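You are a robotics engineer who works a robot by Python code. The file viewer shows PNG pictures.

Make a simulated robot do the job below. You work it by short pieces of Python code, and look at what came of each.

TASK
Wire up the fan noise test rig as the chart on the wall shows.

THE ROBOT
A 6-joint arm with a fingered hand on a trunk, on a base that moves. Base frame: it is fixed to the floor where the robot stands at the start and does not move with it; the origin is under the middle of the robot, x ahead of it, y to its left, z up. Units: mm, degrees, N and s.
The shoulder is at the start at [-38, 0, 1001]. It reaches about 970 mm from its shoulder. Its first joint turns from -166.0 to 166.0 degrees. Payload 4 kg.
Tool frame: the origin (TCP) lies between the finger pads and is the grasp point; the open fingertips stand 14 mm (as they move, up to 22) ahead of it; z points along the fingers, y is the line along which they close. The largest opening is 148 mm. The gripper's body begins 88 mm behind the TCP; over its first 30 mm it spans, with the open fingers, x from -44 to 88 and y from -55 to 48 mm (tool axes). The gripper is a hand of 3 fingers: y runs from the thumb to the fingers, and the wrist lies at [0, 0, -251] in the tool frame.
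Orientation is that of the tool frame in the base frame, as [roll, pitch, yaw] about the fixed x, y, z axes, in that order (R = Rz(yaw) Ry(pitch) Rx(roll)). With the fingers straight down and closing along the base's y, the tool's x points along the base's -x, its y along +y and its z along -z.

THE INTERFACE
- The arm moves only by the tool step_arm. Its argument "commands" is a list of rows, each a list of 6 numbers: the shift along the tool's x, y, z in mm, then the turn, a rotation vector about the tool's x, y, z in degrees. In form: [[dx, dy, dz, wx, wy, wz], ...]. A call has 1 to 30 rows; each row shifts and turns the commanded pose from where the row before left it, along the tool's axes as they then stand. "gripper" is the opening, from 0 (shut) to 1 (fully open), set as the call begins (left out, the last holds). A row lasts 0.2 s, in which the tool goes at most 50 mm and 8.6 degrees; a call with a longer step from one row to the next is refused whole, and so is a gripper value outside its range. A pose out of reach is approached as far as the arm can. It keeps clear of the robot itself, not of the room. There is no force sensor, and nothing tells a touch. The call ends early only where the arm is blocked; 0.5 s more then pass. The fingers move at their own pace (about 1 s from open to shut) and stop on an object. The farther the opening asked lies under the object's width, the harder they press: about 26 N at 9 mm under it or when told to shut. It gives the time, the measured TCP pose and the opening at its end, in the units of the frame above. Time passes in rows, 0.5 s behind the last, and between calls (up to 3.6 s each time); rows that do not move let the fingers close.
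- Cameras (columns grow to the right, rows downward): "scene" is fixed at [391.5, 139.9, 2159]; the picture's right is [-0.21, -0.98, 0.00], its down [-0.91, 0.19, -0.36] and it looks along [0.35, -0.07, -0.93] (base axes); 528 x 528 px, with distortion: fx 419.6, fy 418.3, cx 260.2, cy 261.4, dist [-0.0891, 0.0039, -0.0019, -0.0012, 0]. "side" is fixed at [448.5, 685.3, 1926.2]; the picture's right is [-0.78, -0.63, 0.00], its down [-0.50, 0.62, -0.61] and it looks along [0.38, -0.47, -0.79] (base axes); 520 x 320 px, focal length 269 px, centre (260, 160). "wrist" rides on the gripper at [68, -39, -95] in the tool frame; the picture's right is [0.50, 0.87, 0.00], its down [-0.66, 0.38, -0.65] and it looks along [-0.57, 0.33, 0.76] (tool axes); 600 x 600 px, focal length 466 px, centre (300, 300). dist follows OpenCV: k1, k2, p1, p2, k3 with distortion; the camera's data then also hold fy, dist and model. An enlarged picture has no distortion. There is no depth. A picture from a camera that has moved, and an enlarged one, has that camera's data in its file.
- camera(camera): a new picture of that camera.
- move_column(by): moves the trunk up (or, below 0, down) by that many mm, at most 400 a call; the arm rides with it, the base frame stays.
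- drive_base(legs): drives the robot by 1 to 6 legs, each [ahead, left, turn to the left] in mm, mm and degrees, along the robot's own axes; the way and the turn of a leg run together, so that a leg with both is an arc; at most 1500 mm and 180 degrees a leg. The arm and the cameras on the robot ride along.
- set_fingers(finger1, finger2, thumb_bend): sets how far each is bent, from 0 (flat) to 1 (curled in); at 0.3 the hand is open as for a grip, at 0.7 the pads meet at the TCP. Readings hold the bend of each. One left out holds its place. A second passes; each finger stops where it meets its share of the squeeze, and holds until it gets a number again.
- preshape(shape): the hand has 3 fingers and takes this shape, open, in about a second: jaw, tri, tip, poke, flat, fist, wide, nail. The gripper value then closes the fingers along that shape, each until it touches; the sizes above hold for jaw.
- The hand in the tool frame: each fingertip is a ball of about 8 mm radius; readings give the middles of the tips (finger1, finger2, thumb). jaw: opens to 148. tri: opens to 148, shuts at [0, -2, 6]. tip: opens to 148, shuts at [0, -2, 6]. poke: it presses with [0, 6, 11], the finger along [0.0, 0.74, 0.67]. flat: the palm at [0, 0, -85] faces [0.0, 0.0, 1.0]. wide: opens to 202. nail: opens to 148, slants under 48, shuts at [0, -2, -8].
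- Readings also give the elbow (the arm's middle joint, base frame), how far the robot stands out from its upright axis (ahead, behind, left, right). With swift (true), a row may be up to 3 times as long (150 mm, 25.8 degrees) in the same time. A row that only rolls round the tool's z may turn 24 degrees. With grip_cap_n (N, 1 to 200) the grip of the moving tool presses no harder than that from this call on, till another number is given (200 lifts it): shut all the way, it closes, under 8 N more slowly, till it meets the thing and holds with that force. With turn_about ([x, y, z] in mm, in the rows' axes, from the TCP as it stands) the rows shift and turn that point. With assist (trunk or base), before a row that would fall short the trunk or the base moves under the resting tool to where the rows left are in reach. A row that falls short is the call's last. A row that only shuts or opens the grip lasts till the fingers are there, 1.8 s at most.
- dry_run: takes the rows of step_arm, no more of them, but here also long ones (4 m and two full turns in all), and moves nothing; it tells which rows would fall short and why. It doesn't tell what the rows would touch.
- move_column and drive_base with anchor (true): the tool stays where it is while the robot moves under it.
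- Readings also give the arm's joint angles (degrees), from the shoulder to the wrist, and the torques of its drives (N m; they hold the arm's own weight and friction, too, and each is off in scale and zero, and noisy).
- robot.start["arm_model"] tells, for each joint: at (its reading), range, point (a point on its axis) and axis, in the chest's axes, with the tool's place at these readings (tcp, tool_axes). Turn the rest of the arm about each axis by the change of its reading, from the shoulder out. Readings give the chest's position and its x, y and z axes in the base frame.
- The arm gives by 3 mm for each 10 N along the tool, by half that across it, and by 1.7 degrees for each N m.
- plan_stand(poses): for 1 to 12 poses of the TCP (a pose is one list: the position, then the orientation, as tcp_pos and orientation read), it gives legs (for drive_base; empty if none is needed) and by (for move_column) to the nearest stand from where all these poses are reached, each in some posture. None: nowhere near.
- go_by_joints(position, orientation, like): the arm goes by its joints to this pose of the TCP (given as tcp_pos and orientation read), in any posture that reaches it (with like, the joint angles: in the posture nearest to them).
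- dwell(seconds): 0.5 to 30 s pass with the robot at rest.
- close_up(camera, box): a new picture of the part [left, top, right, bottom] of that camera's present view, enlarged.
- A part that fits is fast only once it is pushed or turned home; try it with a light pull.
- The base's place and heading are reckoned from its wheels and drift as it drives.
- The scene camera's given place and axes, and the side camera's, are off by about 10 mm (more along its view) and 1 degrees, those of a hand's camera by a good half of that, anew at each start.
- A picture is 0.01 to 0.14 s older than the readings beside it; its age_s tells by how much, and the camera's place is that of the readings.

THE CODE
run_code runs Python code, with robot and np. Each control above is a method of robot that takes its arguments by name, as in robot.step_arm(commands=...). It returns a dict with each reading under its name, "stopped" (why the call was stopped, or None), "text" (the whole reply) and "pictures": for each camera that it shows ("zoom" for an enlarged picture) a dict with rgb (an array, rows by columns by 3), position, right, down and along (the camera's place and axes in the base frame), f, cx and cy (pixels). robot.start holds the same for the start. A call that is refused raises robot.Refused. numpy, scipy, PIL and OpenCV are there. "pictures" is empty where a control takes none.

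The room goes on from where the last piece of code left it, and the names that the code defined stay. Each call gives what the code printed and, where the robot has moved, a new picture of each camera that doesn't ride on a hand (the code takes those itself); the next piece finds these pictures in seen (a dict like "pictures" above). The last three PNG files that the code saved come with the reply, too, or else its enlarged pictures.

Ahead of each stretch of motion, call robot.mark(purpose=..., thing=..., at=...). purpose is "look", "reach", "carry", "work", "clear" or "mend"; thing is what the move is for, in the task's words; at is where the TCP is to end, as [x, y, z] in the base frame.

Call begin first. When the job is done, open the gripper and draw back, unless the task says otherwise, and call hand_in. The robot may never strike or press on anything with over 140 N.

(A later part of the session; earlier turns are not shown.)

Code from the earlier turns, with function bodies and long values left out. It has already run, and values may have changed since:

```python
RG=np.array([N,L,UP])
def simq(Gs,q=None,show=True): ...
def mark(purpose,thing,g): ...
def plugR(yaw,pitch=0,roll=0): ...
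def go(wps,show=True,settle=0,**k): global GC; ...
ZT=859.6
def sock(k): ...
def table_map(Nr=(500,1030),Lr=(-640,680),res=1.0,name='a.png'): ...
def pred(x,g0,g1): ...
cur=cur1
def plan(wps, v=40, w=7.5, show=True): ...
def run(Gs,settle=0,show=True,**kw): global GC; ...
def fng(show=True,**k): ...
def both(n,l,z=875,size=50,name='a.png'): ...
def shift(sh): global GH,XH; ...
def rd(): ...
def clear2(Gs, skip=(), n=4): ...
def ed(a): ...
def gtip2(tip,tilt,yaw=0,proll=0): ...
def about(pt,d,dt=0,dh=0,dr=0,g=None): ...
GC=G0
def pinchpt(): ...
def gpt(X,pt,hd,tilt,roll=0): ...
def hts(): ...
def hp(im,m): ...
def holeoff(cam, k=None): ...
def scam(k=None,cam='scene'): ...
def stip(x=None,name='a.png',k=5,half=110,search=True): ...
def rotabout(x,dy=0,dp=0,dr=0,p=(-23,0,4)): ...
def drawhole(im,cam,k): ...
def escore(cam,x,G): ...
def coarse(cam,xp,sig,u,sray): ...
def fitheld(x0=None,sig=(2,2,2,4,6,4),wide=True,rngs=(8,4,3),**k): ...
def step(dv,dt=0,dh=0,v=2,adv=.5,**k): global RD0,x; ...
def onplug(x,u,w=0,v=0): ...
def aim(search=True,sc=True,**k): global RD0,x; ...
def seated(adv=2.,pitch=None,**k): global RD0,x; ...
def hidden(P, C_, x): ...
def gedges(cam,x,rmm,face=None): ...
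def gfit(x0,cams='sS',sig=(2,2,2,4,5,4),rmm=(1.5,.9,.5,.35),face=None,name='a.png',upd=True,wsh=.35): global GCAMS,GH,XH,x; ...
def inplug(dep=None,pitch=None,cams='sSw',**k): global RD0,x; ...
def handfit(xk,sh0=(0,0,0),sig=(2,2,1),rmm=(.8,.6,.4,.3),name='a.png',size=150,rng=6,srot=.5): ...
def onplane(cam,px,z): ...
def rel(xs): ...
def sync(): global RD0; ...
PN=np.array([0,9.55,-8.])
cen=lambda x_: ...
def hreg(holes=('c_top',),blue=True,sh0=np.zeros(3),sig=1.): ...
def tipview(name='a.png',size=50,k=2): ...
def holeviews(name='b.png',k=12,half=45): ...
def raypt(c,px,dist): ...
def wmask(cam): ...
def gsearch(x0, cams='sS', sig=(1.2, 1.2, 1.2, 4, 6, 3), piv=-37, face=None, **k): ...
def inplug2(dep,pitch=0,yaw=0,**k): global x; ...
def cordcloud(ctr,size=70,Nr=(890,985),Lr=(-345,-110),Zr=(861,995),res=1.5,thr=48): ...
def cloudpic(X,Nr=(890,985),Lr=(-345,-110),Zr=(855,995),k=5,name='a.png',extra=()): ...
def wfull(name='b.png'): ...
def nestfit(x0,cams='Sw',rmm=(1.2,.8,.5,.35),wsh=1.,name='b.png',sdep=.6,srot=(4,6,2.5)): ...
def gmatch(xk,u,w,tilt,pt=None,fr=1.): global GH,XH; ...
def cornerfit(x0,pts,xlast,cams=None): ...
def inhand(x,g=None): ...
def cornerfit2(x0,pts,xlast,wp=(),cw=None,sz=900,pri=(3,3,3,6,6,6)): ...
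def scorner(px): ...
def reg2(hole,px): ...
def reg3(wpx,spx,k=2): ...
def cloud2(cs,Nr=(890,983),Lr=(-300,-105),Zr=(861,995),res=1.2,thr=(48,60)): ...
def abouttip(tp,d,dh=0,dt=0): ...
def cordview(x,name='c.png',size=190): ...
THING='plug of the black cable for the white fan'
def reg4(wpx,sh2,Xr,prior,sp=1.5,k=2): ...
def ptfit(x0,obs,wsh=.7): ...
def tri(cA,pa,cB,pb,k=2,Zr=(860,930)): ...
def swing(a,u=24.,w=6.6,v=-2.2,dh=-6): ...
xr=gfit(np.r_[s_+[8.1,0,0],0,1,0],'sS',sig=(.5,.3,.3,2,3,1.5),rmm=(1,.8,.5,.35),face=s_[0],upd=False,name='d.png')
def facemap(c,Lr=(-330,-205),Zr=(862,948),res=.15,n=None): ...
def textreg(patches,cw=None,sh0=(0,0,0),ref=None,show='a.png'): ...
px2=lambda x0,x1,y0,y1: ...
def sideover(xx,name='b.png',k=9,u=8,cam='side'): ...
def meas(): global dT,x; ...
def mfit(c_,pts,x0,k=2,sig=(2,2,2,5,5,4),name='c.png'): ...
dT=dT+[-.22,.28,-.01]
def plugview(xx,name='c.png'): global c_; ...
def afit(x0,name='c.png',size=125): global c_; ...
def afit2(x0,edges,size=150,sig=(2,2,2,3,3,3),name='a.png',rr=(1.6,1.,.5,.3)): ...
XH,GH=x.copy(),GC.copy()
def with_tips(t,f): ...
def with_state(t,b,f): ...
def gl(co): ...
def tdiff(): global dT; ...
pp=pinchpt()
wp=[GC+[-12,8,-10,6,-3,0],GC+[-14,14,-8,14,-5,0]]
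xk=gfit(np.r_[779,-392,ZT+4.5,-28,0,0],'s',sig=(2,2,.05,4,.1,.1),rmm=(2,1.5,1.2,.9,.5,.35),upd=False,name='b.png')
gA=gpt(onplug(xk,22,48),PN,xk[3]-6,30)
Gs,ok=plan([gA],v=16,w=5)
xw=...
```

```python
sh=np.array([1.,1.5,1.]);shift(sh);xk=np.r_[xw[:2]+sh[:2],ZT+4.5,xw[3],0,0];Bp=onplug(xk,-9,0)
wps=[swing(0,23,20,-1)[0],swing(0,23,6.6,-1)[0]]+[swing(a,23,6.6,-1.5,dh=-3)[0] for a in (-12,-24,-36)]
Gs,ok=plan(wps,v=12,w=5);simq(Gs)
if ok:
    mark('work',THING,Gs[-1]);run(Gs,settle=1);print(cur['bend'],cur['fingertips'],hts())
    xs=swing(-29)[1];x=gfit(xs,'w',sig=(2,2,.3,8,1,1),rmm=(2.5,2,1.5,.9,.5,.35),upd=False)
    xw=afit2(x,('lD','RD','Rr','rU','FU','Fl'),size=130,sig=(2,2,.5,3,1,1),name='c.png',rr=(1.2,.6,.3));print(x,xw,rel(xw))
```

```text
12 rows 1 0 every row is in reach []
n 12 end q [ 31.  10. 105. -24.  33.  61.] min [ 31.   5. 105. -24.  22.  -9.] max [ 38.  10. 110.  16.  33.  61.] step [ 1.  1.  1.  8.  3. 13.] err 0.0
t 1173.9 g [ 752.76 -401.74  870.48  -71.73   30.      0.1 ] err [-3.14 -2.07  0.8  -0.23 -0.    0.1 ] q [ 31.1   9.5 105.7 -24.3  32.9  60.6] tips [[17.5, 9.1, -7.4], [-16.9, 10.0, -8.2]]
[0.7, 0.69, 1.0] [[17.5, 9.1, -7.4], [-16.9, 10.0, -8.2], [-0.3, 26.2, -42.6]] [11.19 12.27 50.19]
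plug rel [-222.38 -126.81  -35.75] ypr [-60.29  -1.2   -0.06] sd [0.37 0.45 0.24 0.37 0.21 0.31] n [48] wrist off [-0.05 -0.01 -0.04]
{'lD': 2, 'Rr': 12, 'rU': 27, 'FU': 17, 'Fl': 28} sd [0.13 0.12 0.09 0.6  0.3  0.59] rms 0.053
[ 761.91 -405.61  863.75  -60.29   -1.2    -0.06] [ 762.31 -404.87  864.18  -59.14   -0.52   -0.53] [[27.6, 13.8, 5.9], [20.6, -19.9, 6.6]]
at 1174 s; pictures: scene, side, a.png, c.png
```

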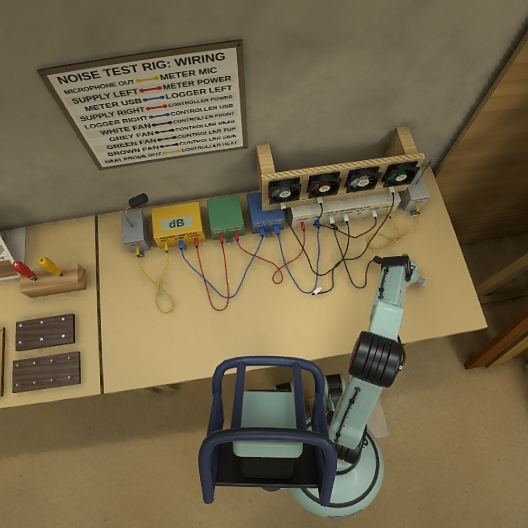

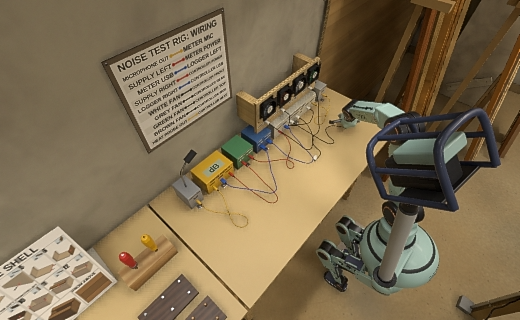

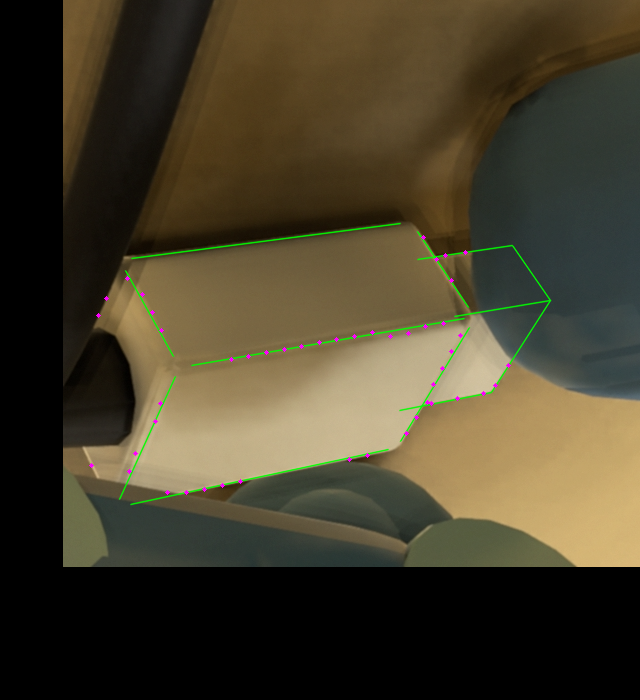

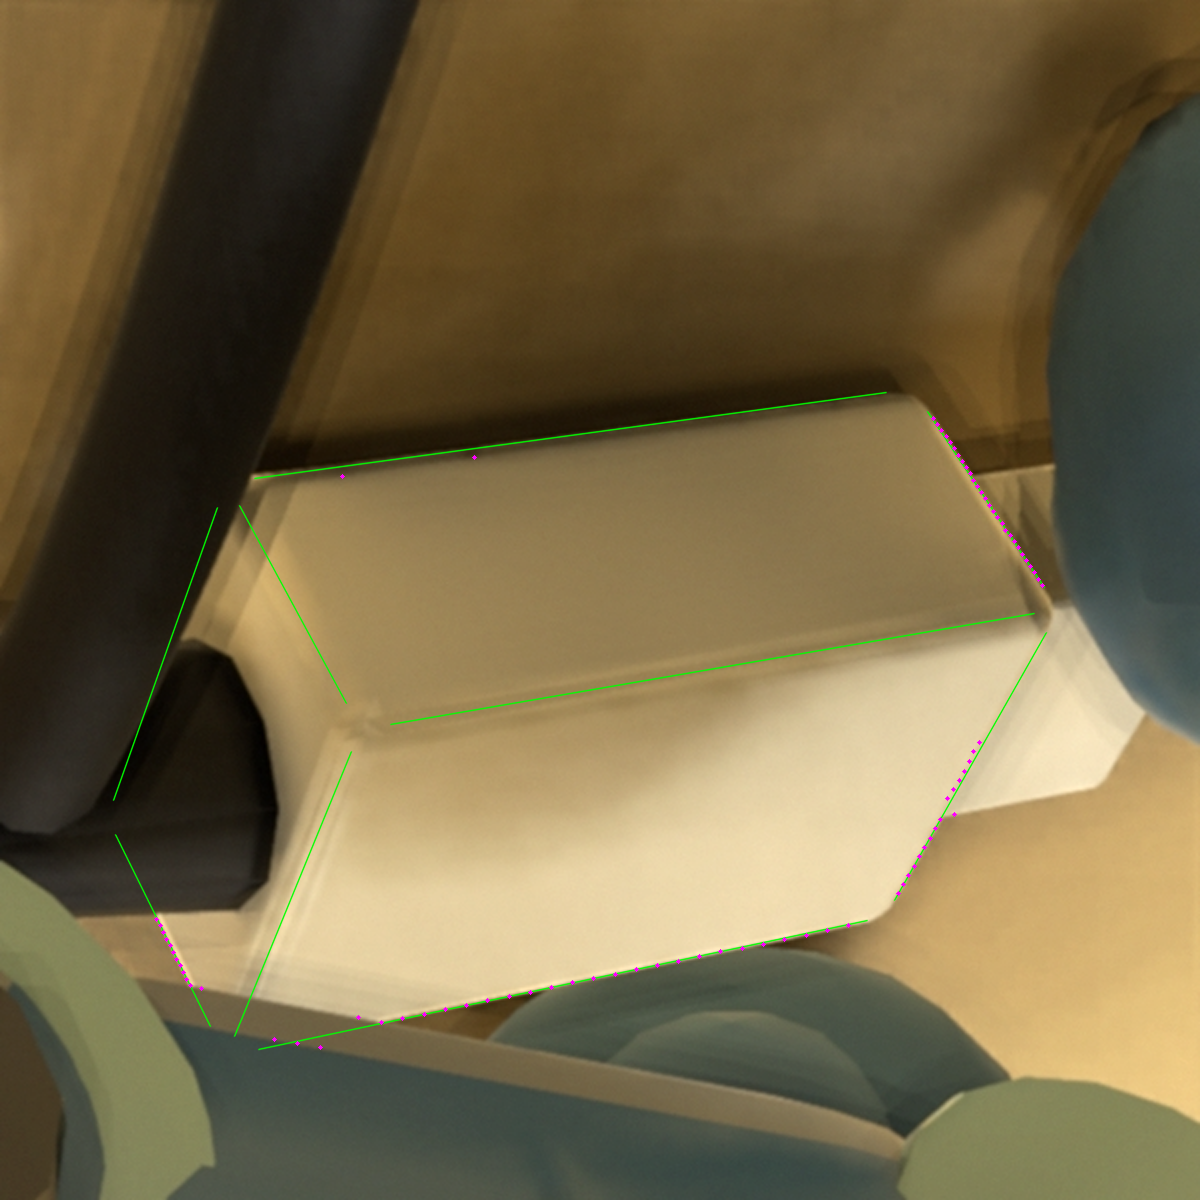

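```python
xk=np.r_[(x[:2]+xw[:2])/2,ZT+4.5,(x[3]+xw[3])/2,0,0]
wps=[gpt(onplug(xk,22,6.6,0),PN,xk[3]-8,30),gpt(onplug(xk,8.6,5.4,-.2),PN,xk[3]-3,30)]
mark('reach',THING,wps[-1]);go(wps,cmd=True,v=10,w=6,settle=1)
x=gfit(xk,'w',sig=(2,2,.3,5,.5,.5),upd=False);print(x-xk,rel(x),hts())
xw=afit2(x,('lD','RD','Rr','rU','FU'),size=130,sig=(2,2,1,3,1,1),name='c.png',rr=(1.,.6,.3));print(xw-xk,rel(xw))
```

```text
t 1175.2 g [ 747.46 -387.94  867.69  -62.93   30.2     0.1 ] err [-2.87 -2.66 -0.79 -0.22  0.2   0.1 ] q [ 32.    6.6 110.6 -19.9  27.1  48.8] tips [[17.5, 10.0, -9.2], [-16.6, 10.3, -9.3]]
plug rel [-222.09 -125.24  -35.35] ypr [-58.89  -0.42   0.2 ] sd [0.36 0.45 0.29 0.34 0.22 0.35] n [39] wrist off [-0.    0.03  0.24]
[ 0.09  1.19  0.05  0.83 -0.42  0.2 ] [[10.5, 16.9, 6.4], [8.4, -17.1, 6.7]] [10.41 10.59 47.83]
{'lD': 2, 'Rr': 14, 'rU': 24, 'FU': 10} sd [0.12 0.44 0.2  0.46 0.31 0.66] rms 0.037
[-0.14  0.87  0.18  0.34 -0.39  0.19] [[10.2, 17.1, 6.3], [8.4, -16.9, 6.6]]
at 1175 s; pictures: scene, side, a.png, c.png
```

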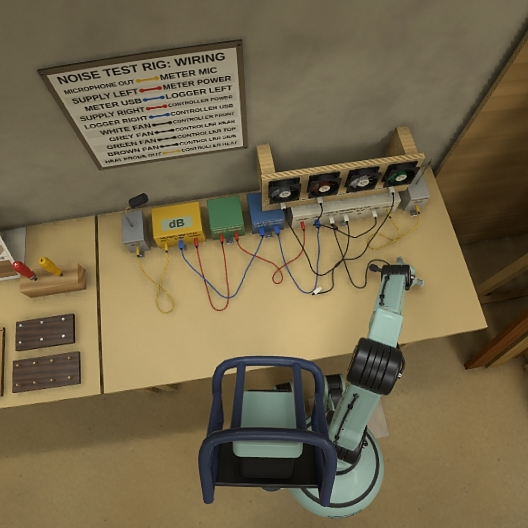

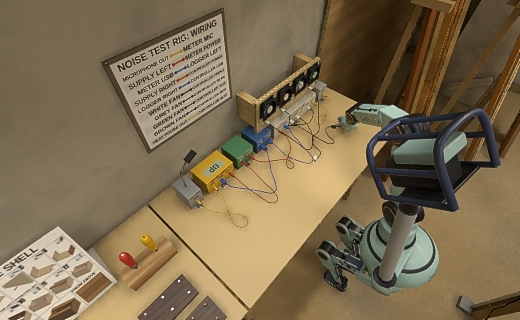

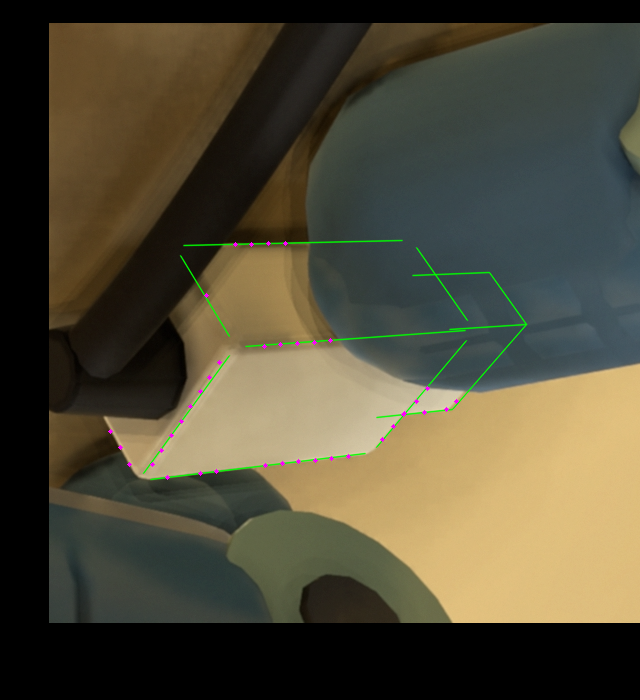

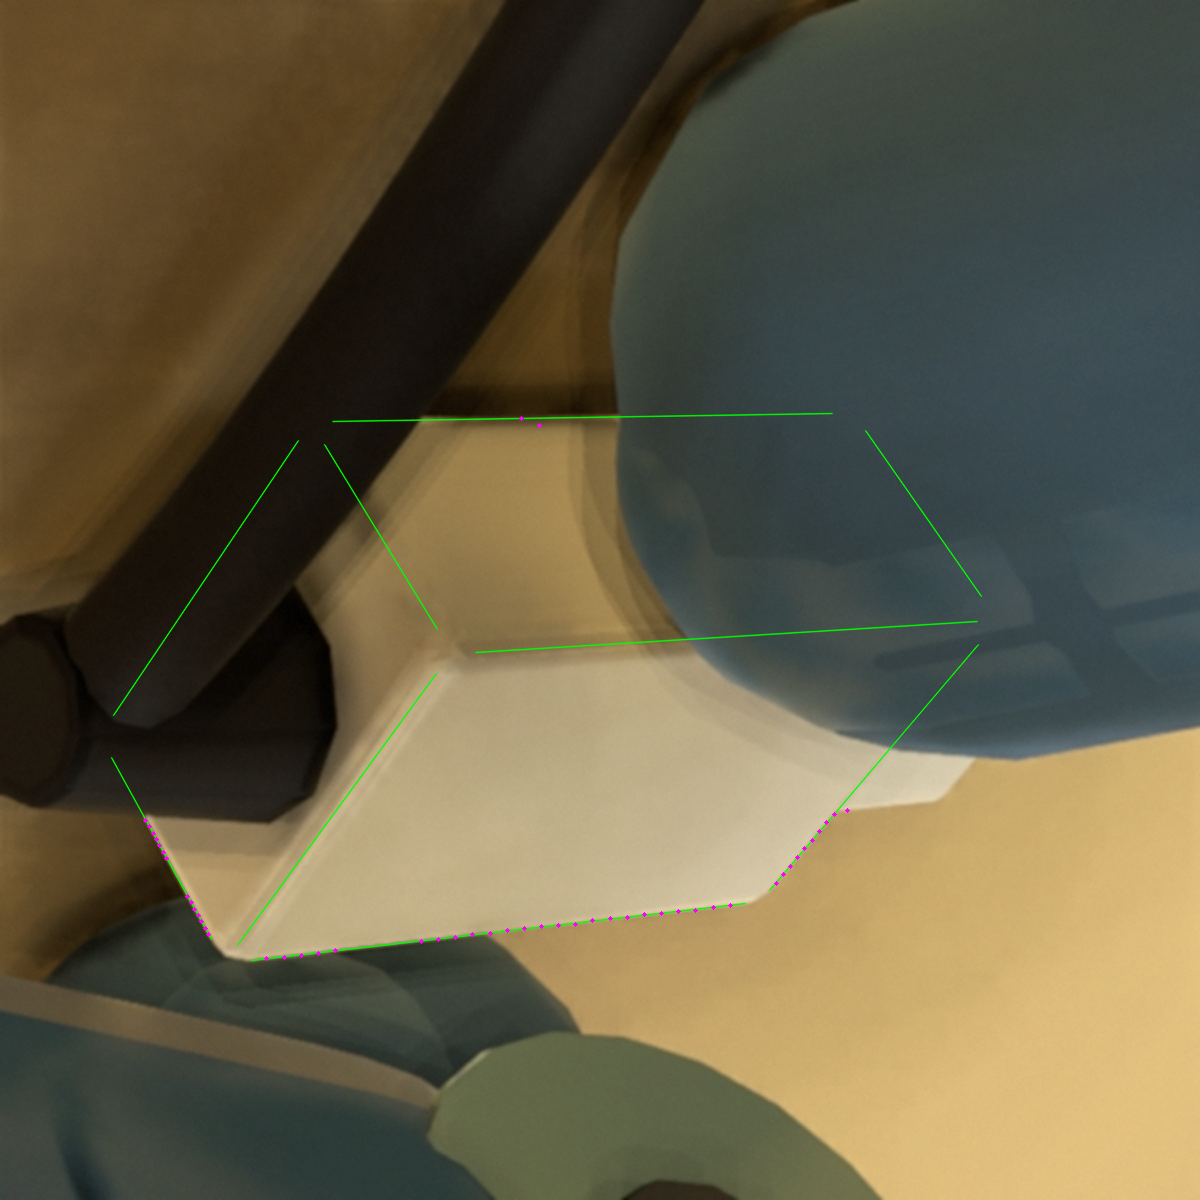

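```python
xk=np.r_[xw[:2],ZT+4.5,xw[3],0,0];Rb=RG@plugR(xk[3],0,0);key='c_top';s_=sock(key)
fng(a=1,b=1);print(hts(),rel(xk))
x0=xk.copy();x0[:3]+=Rb@[-2.2,0,0]
x=gfit(x0,'w',sig=(1.5,1.5,.5,3,3,3),rmm=(2,1.5,1.2,.9,.5,.35),wsh=.3);print(x,rel(x))
if cur['fingertips'][0][0]-cur['fingertips'][1][0]>24 and abs(x[3]-xk[3])<7:
    pp=pinchpt();mark('carry',THING,gpt(s_+[-25,0,7],pp,0,32))
    go([about(pp,Rb@[0,0,5.]),about(pp,np.array([18,6,32.]),dh=6)],cmd=True,v=11,w=4);print(hts(),cur['joint torques'])
    x=gfit(pred(XH,GH,GC),'w',sig=(1.5,1.5,1.5,3,4,3),rmm=(2,1.5,1.2,.9,.5,.35),wsh=.01,name='b.png');print(x,rel(x))
    xw=afit2(x,('lD','RD','Rr','rU','FU'),size=130,sig=(2,2,2,3,3,3),name='c.png',rr=(1.,.6,.3));print(xw-x,rel(xw))
```

```text
t 1176.2 bend [0.7, 0.72, 1.0] [[14.9, 9.6, -8.1], [-13.0, 7.5, -10.7], [0.0, 27.7, -43.8]] w 27.4
[10.38 11.47 50.29] [[10.3, 14.5, 5.5], [5.5, -13.2, 6.7]]
plug rel [-224.33 -124.92  -35.61] ypr [-66.61  -0.53   0.79] sd [0.32 0.43 0.3  0.31 0.24 0.69] n [32] wrist off [ 0.03 -0.01 -0.02]
[ 759.96 -403.72  863.89  -66.61   -0.53    0.79] [[10.0, 13.5, 5.3], [8.7, -14.5, 6.9]]
at 1176 s; pictures: scene, side, a.png
```

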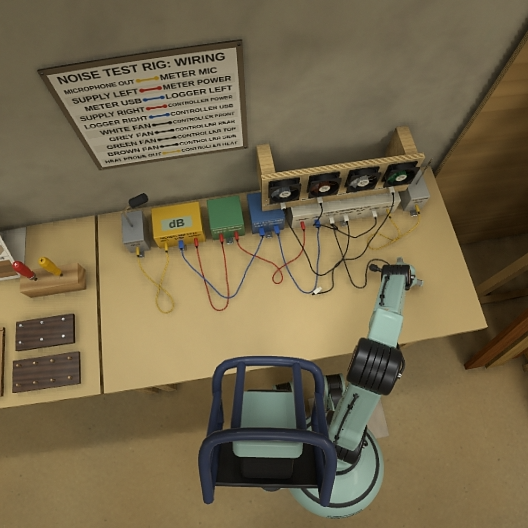

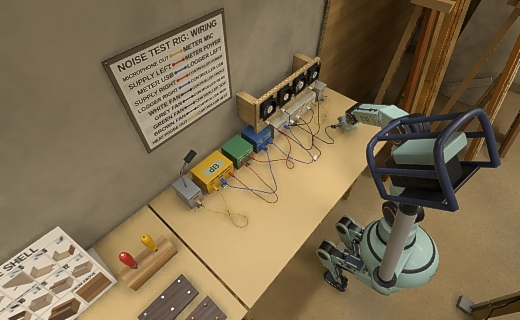

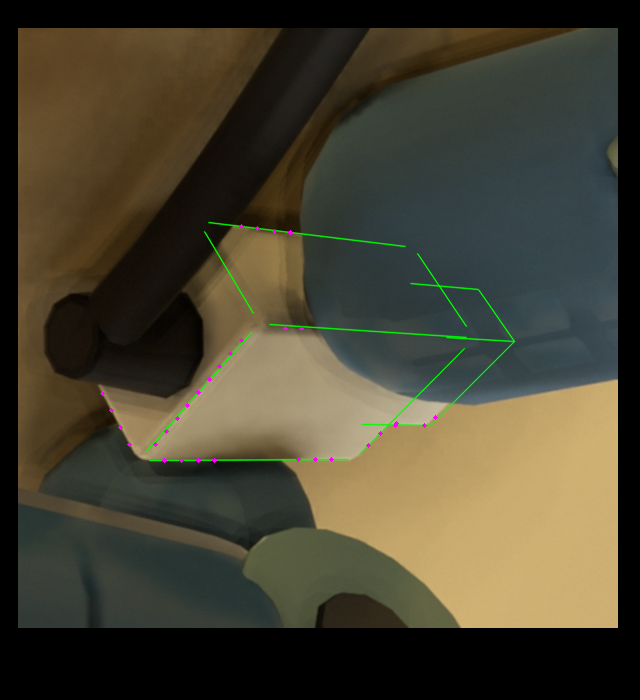

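```python
pp=pinchpt();mark('carry',THING,gpt(s_+[-25,0,7],pp,0,32))
go([about(pp,Rb@[0,0,5.]),about(pp,np.array([18,6,32.]),dh=6)],cmd=True,v=11,w=4);print(hts(),cur['joint torques'])
x=gfit(pred(XH,GH,GC),'w',sig=(1.5,1.5,1.5,3,4,3),rmm=(2,1.5,1.2,.9,.5,.35),wsh=.01,name='b.png');print(x,rel(x))
xw=afit2(x,('lD','RD','Rr','rU','FU'),size=130,sig=(2,2,2,3,3,3),name='c.png',rr=(1.,.6,.3));print(xw-x,rel(xw))
```

```text
t 1177.9 g [ 764.76 -382.7   901.88  -56.93   30.1     0.  ] err [-3.6  -3.32  1.41 -0.22  0.1   0.  ] q [ 32.1   5.  107.  -12.4  30.3  36.3] tips [[16.0, 7.6, -8.3], [-12.5, 6.6, -11.3]]
[42.59 44.69 82.67] [3.06, -14.9, 0.77, -7.13, -0.05, -0.43, 0.09]
plug rel [-202.31 -115.54   -4.53] ypr [-53.07  -0.33   0.04] sd [0.13 0.37 0.2  0.37 0.37 0.66] n [27] wrist off [ 0.  0. -0.]
[ 781.98 -394.34  894.98  -53.07   -0.33    0.04] [[10.8, 14.1, 5.7], [6.6, -14.2, 7.8]]
{'Rr': 11} sd [0.99 2.06 2.15 2.99 2.41 2.45] rms 0.057
[-0.07  0.02 -0.54  0.02 -1.65 -1.58] [[10.7, 14.0, 6.1], [6.4, -14.4, 7.3]]
at 1178 s; pictures: scene, side, b.png, c.png
```

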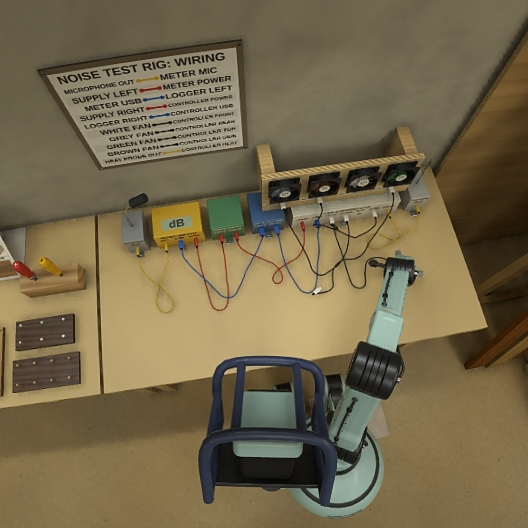

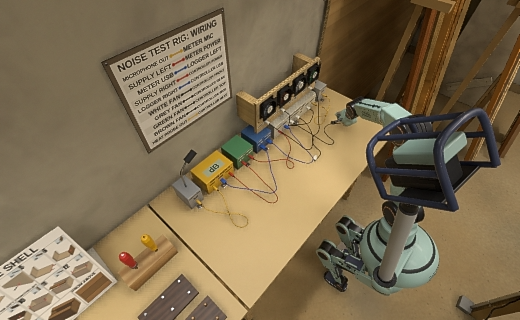

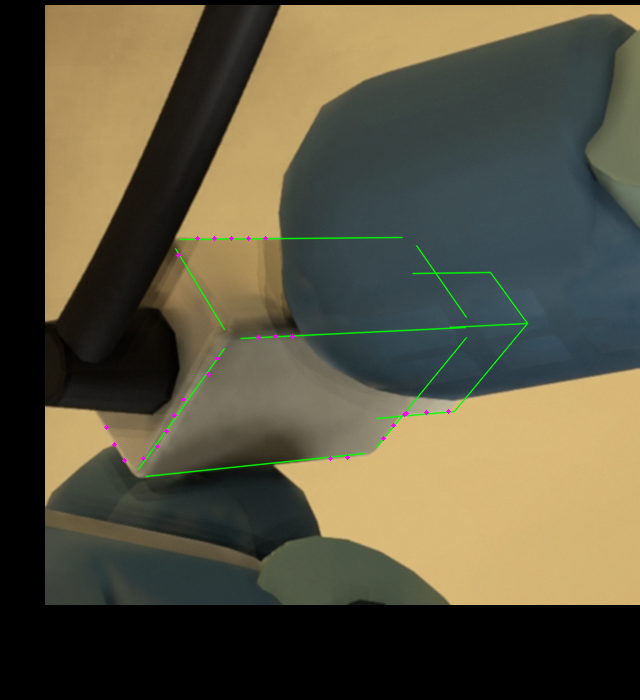

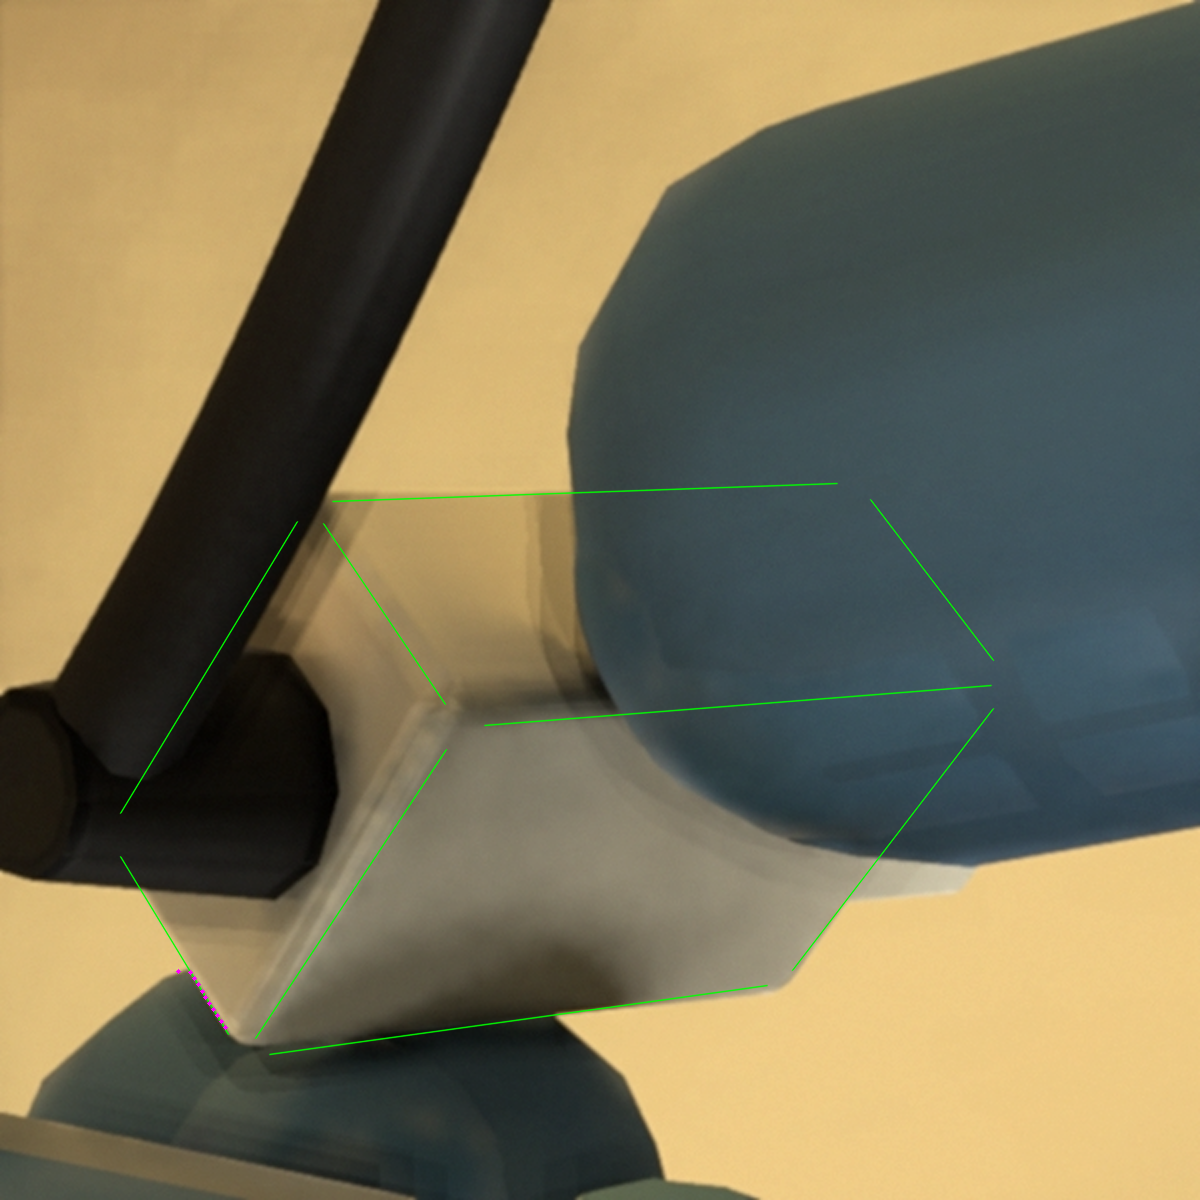

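```python
pp=pinchpt()
wp=[gpt(np.array([820,-345,942.]),pp,-42,31),gpt(np.array([897,-292,968.]),pp,-16,35),gtip2(np.array([992,s_[1]-2,972.]),40,0,0),gtip2(np.array([974,s_[1]-2,955.]),35,0,0),gtip2(s_+[-5,-1,2.5],30,0,0)]
Gs,ok=plan(wp,v=22,w=5.5);simq(Gs);print(clear2(Gs),len(Gs))
def rearreg(name='a.png',sh0=(0,0,0)):
    global dT
    xr2=afit2(xr-np.r_[sh0,0,0,0],('lD','RD','Rr','rU','FU','Fl'),sig=(4,4,4,3,3,3),name=name,rr=(3,2.2,1.5,1.,.5,.3));dT=onplug(xr,22)-onplug(xr2,22);print('rear ypr',xr2[3:],'hand shift',dT);return dT
if ok:
    run(Gs,settle=1)
    x=gfit(pred(XH,GH,GC),'w',sig=(1.5,1.,1.,3,4,3),rmm=(1.5,1.2,.9,.5,.35),wsh=.01,name='d.png');print(rel(x),cur['joint torques'])
    sh2=handfit(xr,sh0=(-1,-1,0),sig=(1.5,1.5,1.5),rng=4.2,name='d.png',size=190,srot=1.)
    rearreg('a.png',sh2);xv=afit(x,'c.png');wfull('b.png')
```

```text
17 rows 1 0 every row is in reach []
n 17 end q [ 24.  21.  78.  23.  42. -32.] min [ 24.   4.  78. -11.  31. -38.] max [ 31.  21. 106.  31.  42.  34.] step [1. 3. 4. 5. 3. 8.] err 0.0
[(7.2, 'c_side', 'f2dip'), (8.0, 'device', 'f1dip'), (9.1, 'c_rear', 'f1dip'), (13.0, 'device', 'f2dip')] 17
t 1181.9 g [ 956.47 -284.3   907.29   -3.53   30.2    -0.2 ] err [-2.67 -2.61 -0.22  0.11  0.2  -0.16] q [ 24.6  21.2  78.8  23.   41.  -33.2] tips [[16.0, 7.6, -8.3], [-12.5, 6.6, -11.3]]
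plug rel [-4.69 -1.12  2.17] ypr [ 1.01  0.54 -3.55] sd [0.28 0.35 0.28 0.43 0.33 0.81] n [35] wrist off [ 0. -0. -0.]
[[10.8, 14.1, 7.2], [6.2, -14.2, 7.6]] [3.33, -20.55, 0.79, -7.46, 0.31, -0.58, 0.07]
hand shift [-2.16  0.08  0.24] rot [0.06 1.01 1.27] ray [ 0.84 -0.18 -0.51] n 44
{'lD': 28, 'RD': 12, 'Rr': 28, 'rU': 28, 'FU': 28, 'Fl': 28} sd [0.16 0.03 0.07 0.11 0.18 0.23] rms 0.009
rear ypr [-0.05 -1.6  -0.76] hand shift [-0.01 -0.51 -0.67]
tip [-4.74 -2.08  1.29] ypr [-0.29 -0.13 -4.11] {'lD': 14, 'RD': 13, 'Rr': 20, 'rU': 16, 'FU': 10} [[10.5, 14.1, 7.3], [6.4, -14.3, 7.4]]
at 1182 s; pictures: scene, side, a.png, c.png, b.png
```

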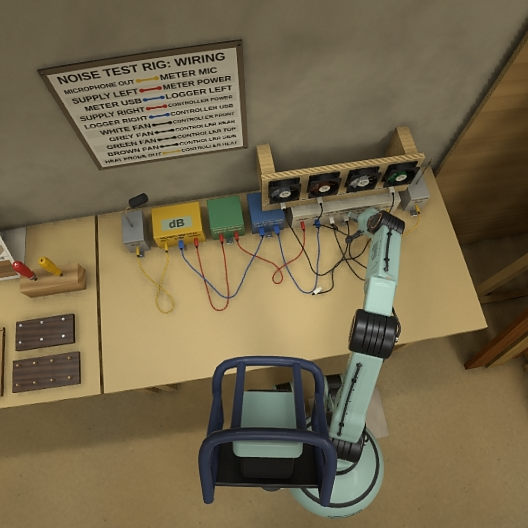

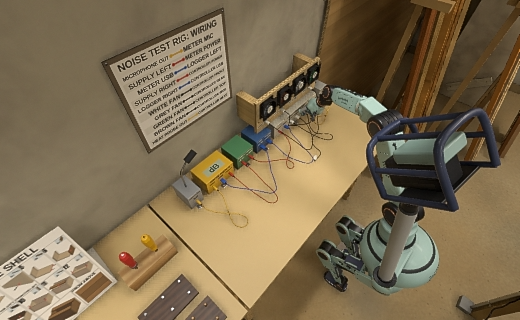

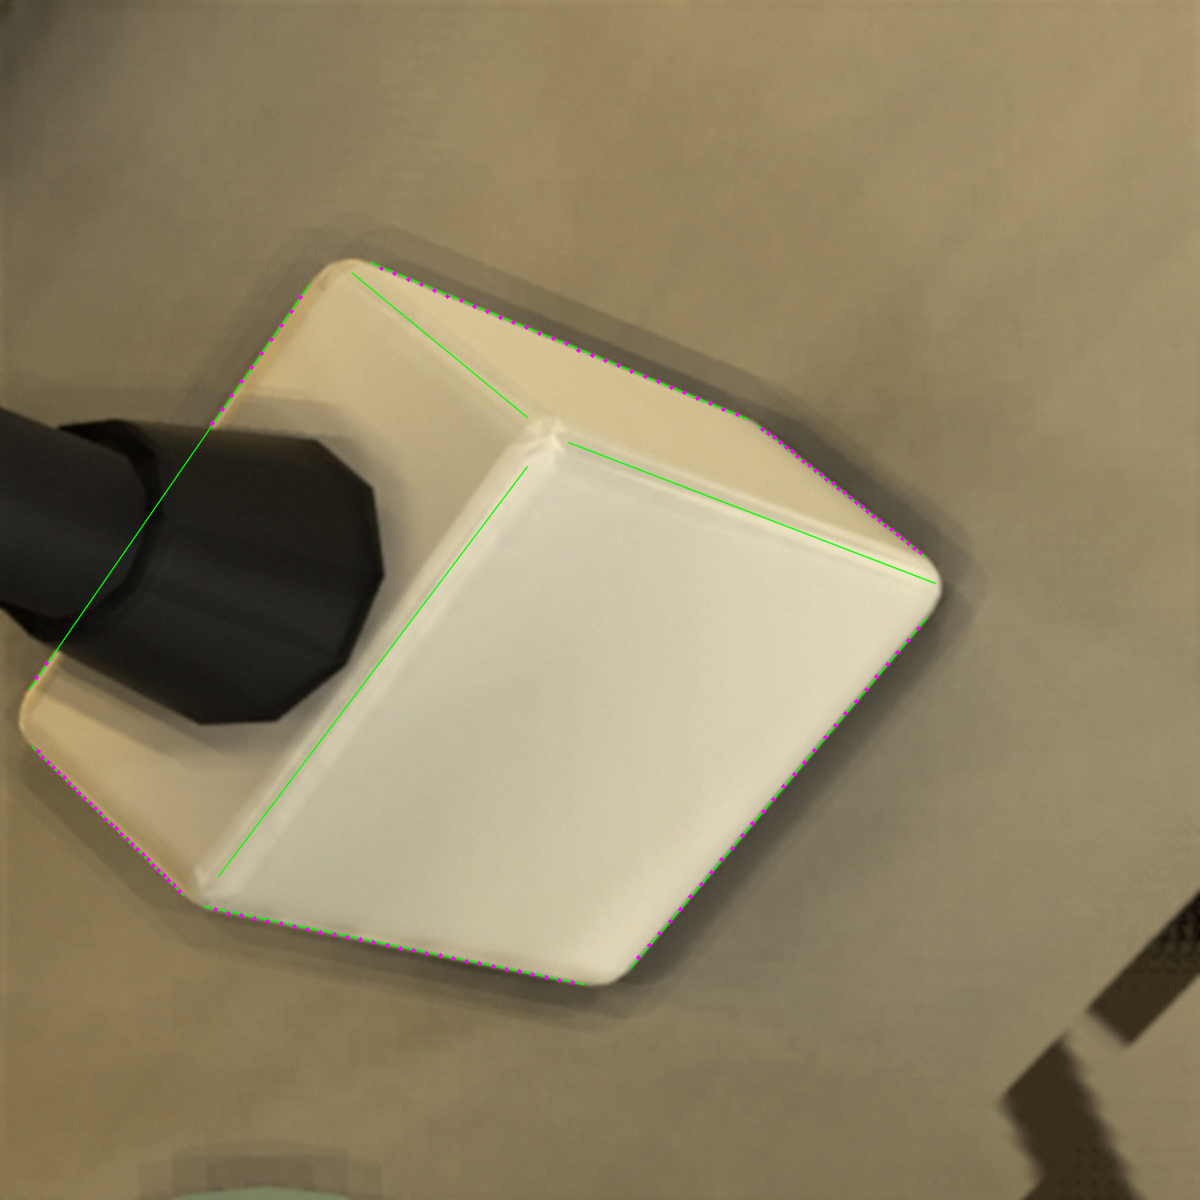

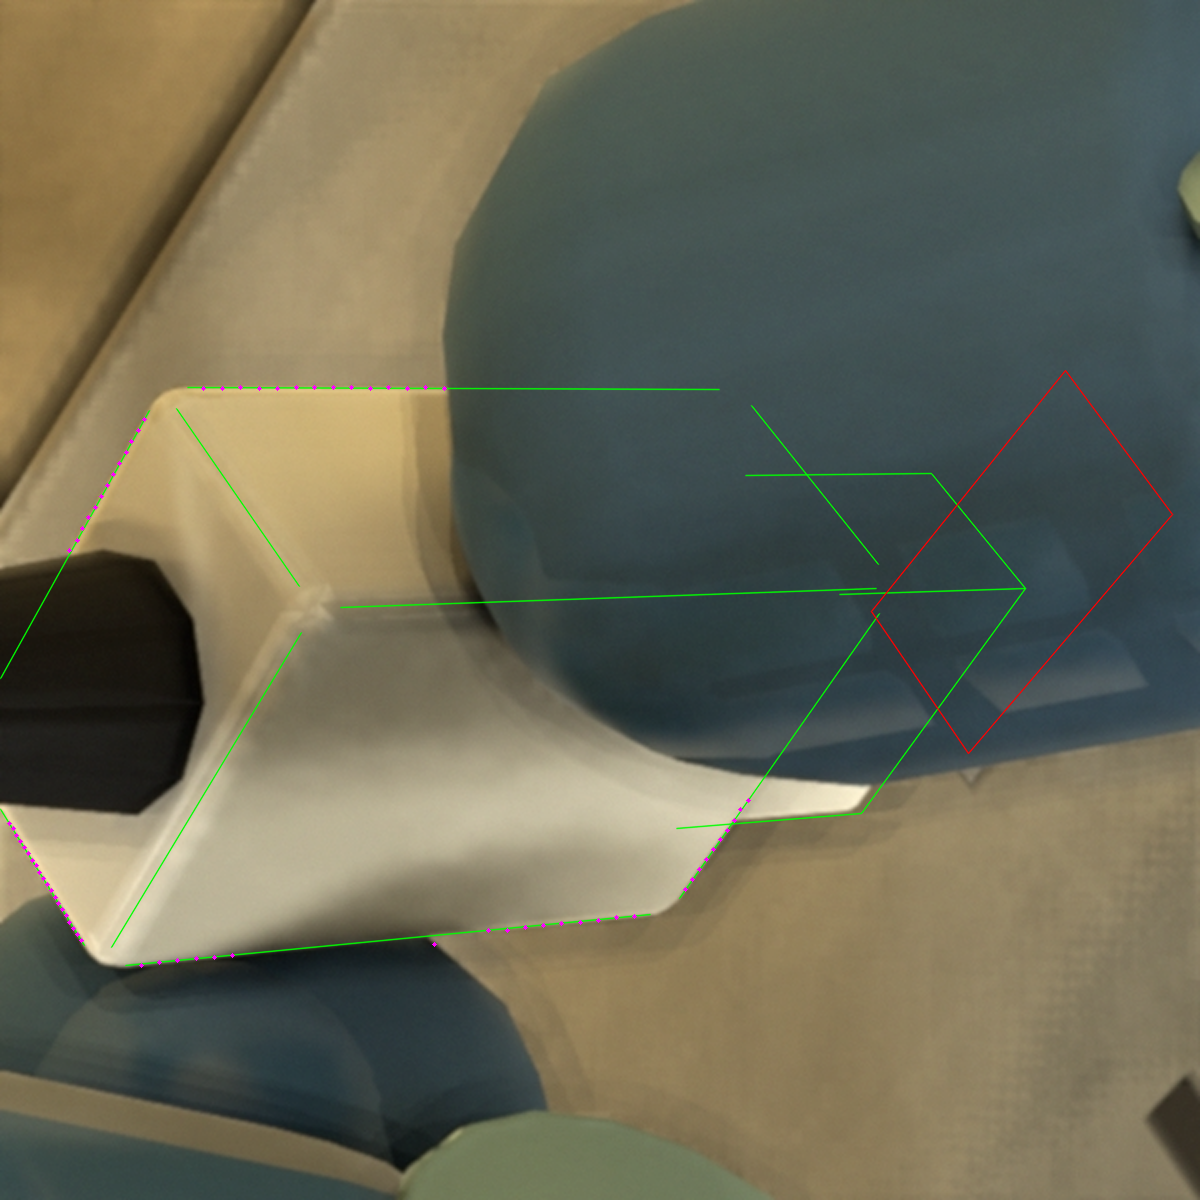

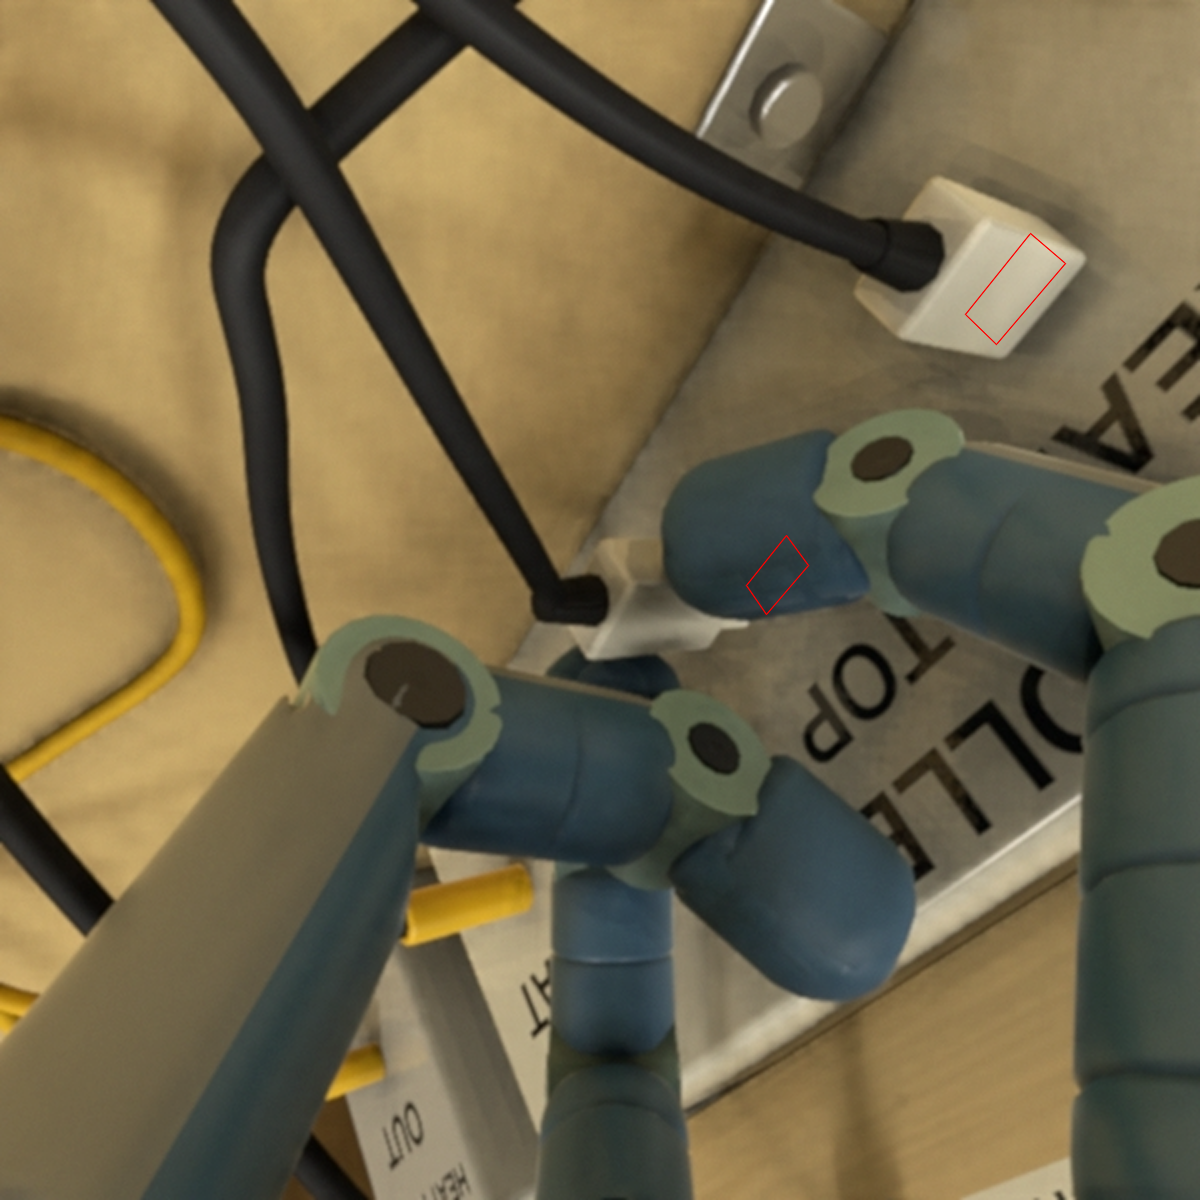

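```python
XH,GH=xv.copy(),GC.copy();shift(dT+[0,.03,-.1]);RD0=rd()
g=gtip2(s_+[-1.4,0,.15],30,1.2,-.8);print(g,pred(XH,GH,g)[3:],clear2([g])[:3])
go([g],cmd=True,v=3,w=2,settle=1)
rearreg('a.png');xv=afit(pred(XH,GH,GC),'c.png');tipview('b.png')
```

```text
[ 962.51 -281.    905.54   -2.16   30.      3.28] [ 1.2   0.07 -0.8 ] [(4.4, 'c_side', 'f2dip'), (5.5, 'device', 'f1dip'), (8.9, 'c_rear', 'f1dip')]
t 1182.7 g [ 960.28 -283.05  906.77   -2.13   30.1     3.1 ] err [-2.23 -2.05  1.23  0.02  0.1  -0.18] q [ 25.9  22.7  76.5  27.9  44.5 -37. ] tips [[16.0, 7.6, -8.3], [-12.5, 6.6, -11.3]]
{'lD': 28, 'RD': 12, 'Rr': 28, 'rU': 28, 'FU': 28, 'Fl': 28} sd [0.17 0.03 0.08 0.11 0.2  0.23] rms 0.008
rear ypr [ 0.02 -1.38 -0.81] hand shift [-0.13 -0.29  0.41]
tip [-1.59 -0.2   0.58] ypr [ 1.26  0.04 -0.71] {'lD': 14, 'RD': 13, 'Rr': 22, 'rU': 17, 'FU': 9} [[10.5, 14.0, 7.3], [6.5, -14.4, 7.4]]
at 1183 s; pictures: scene, side, a.png, c.png, b.png
```

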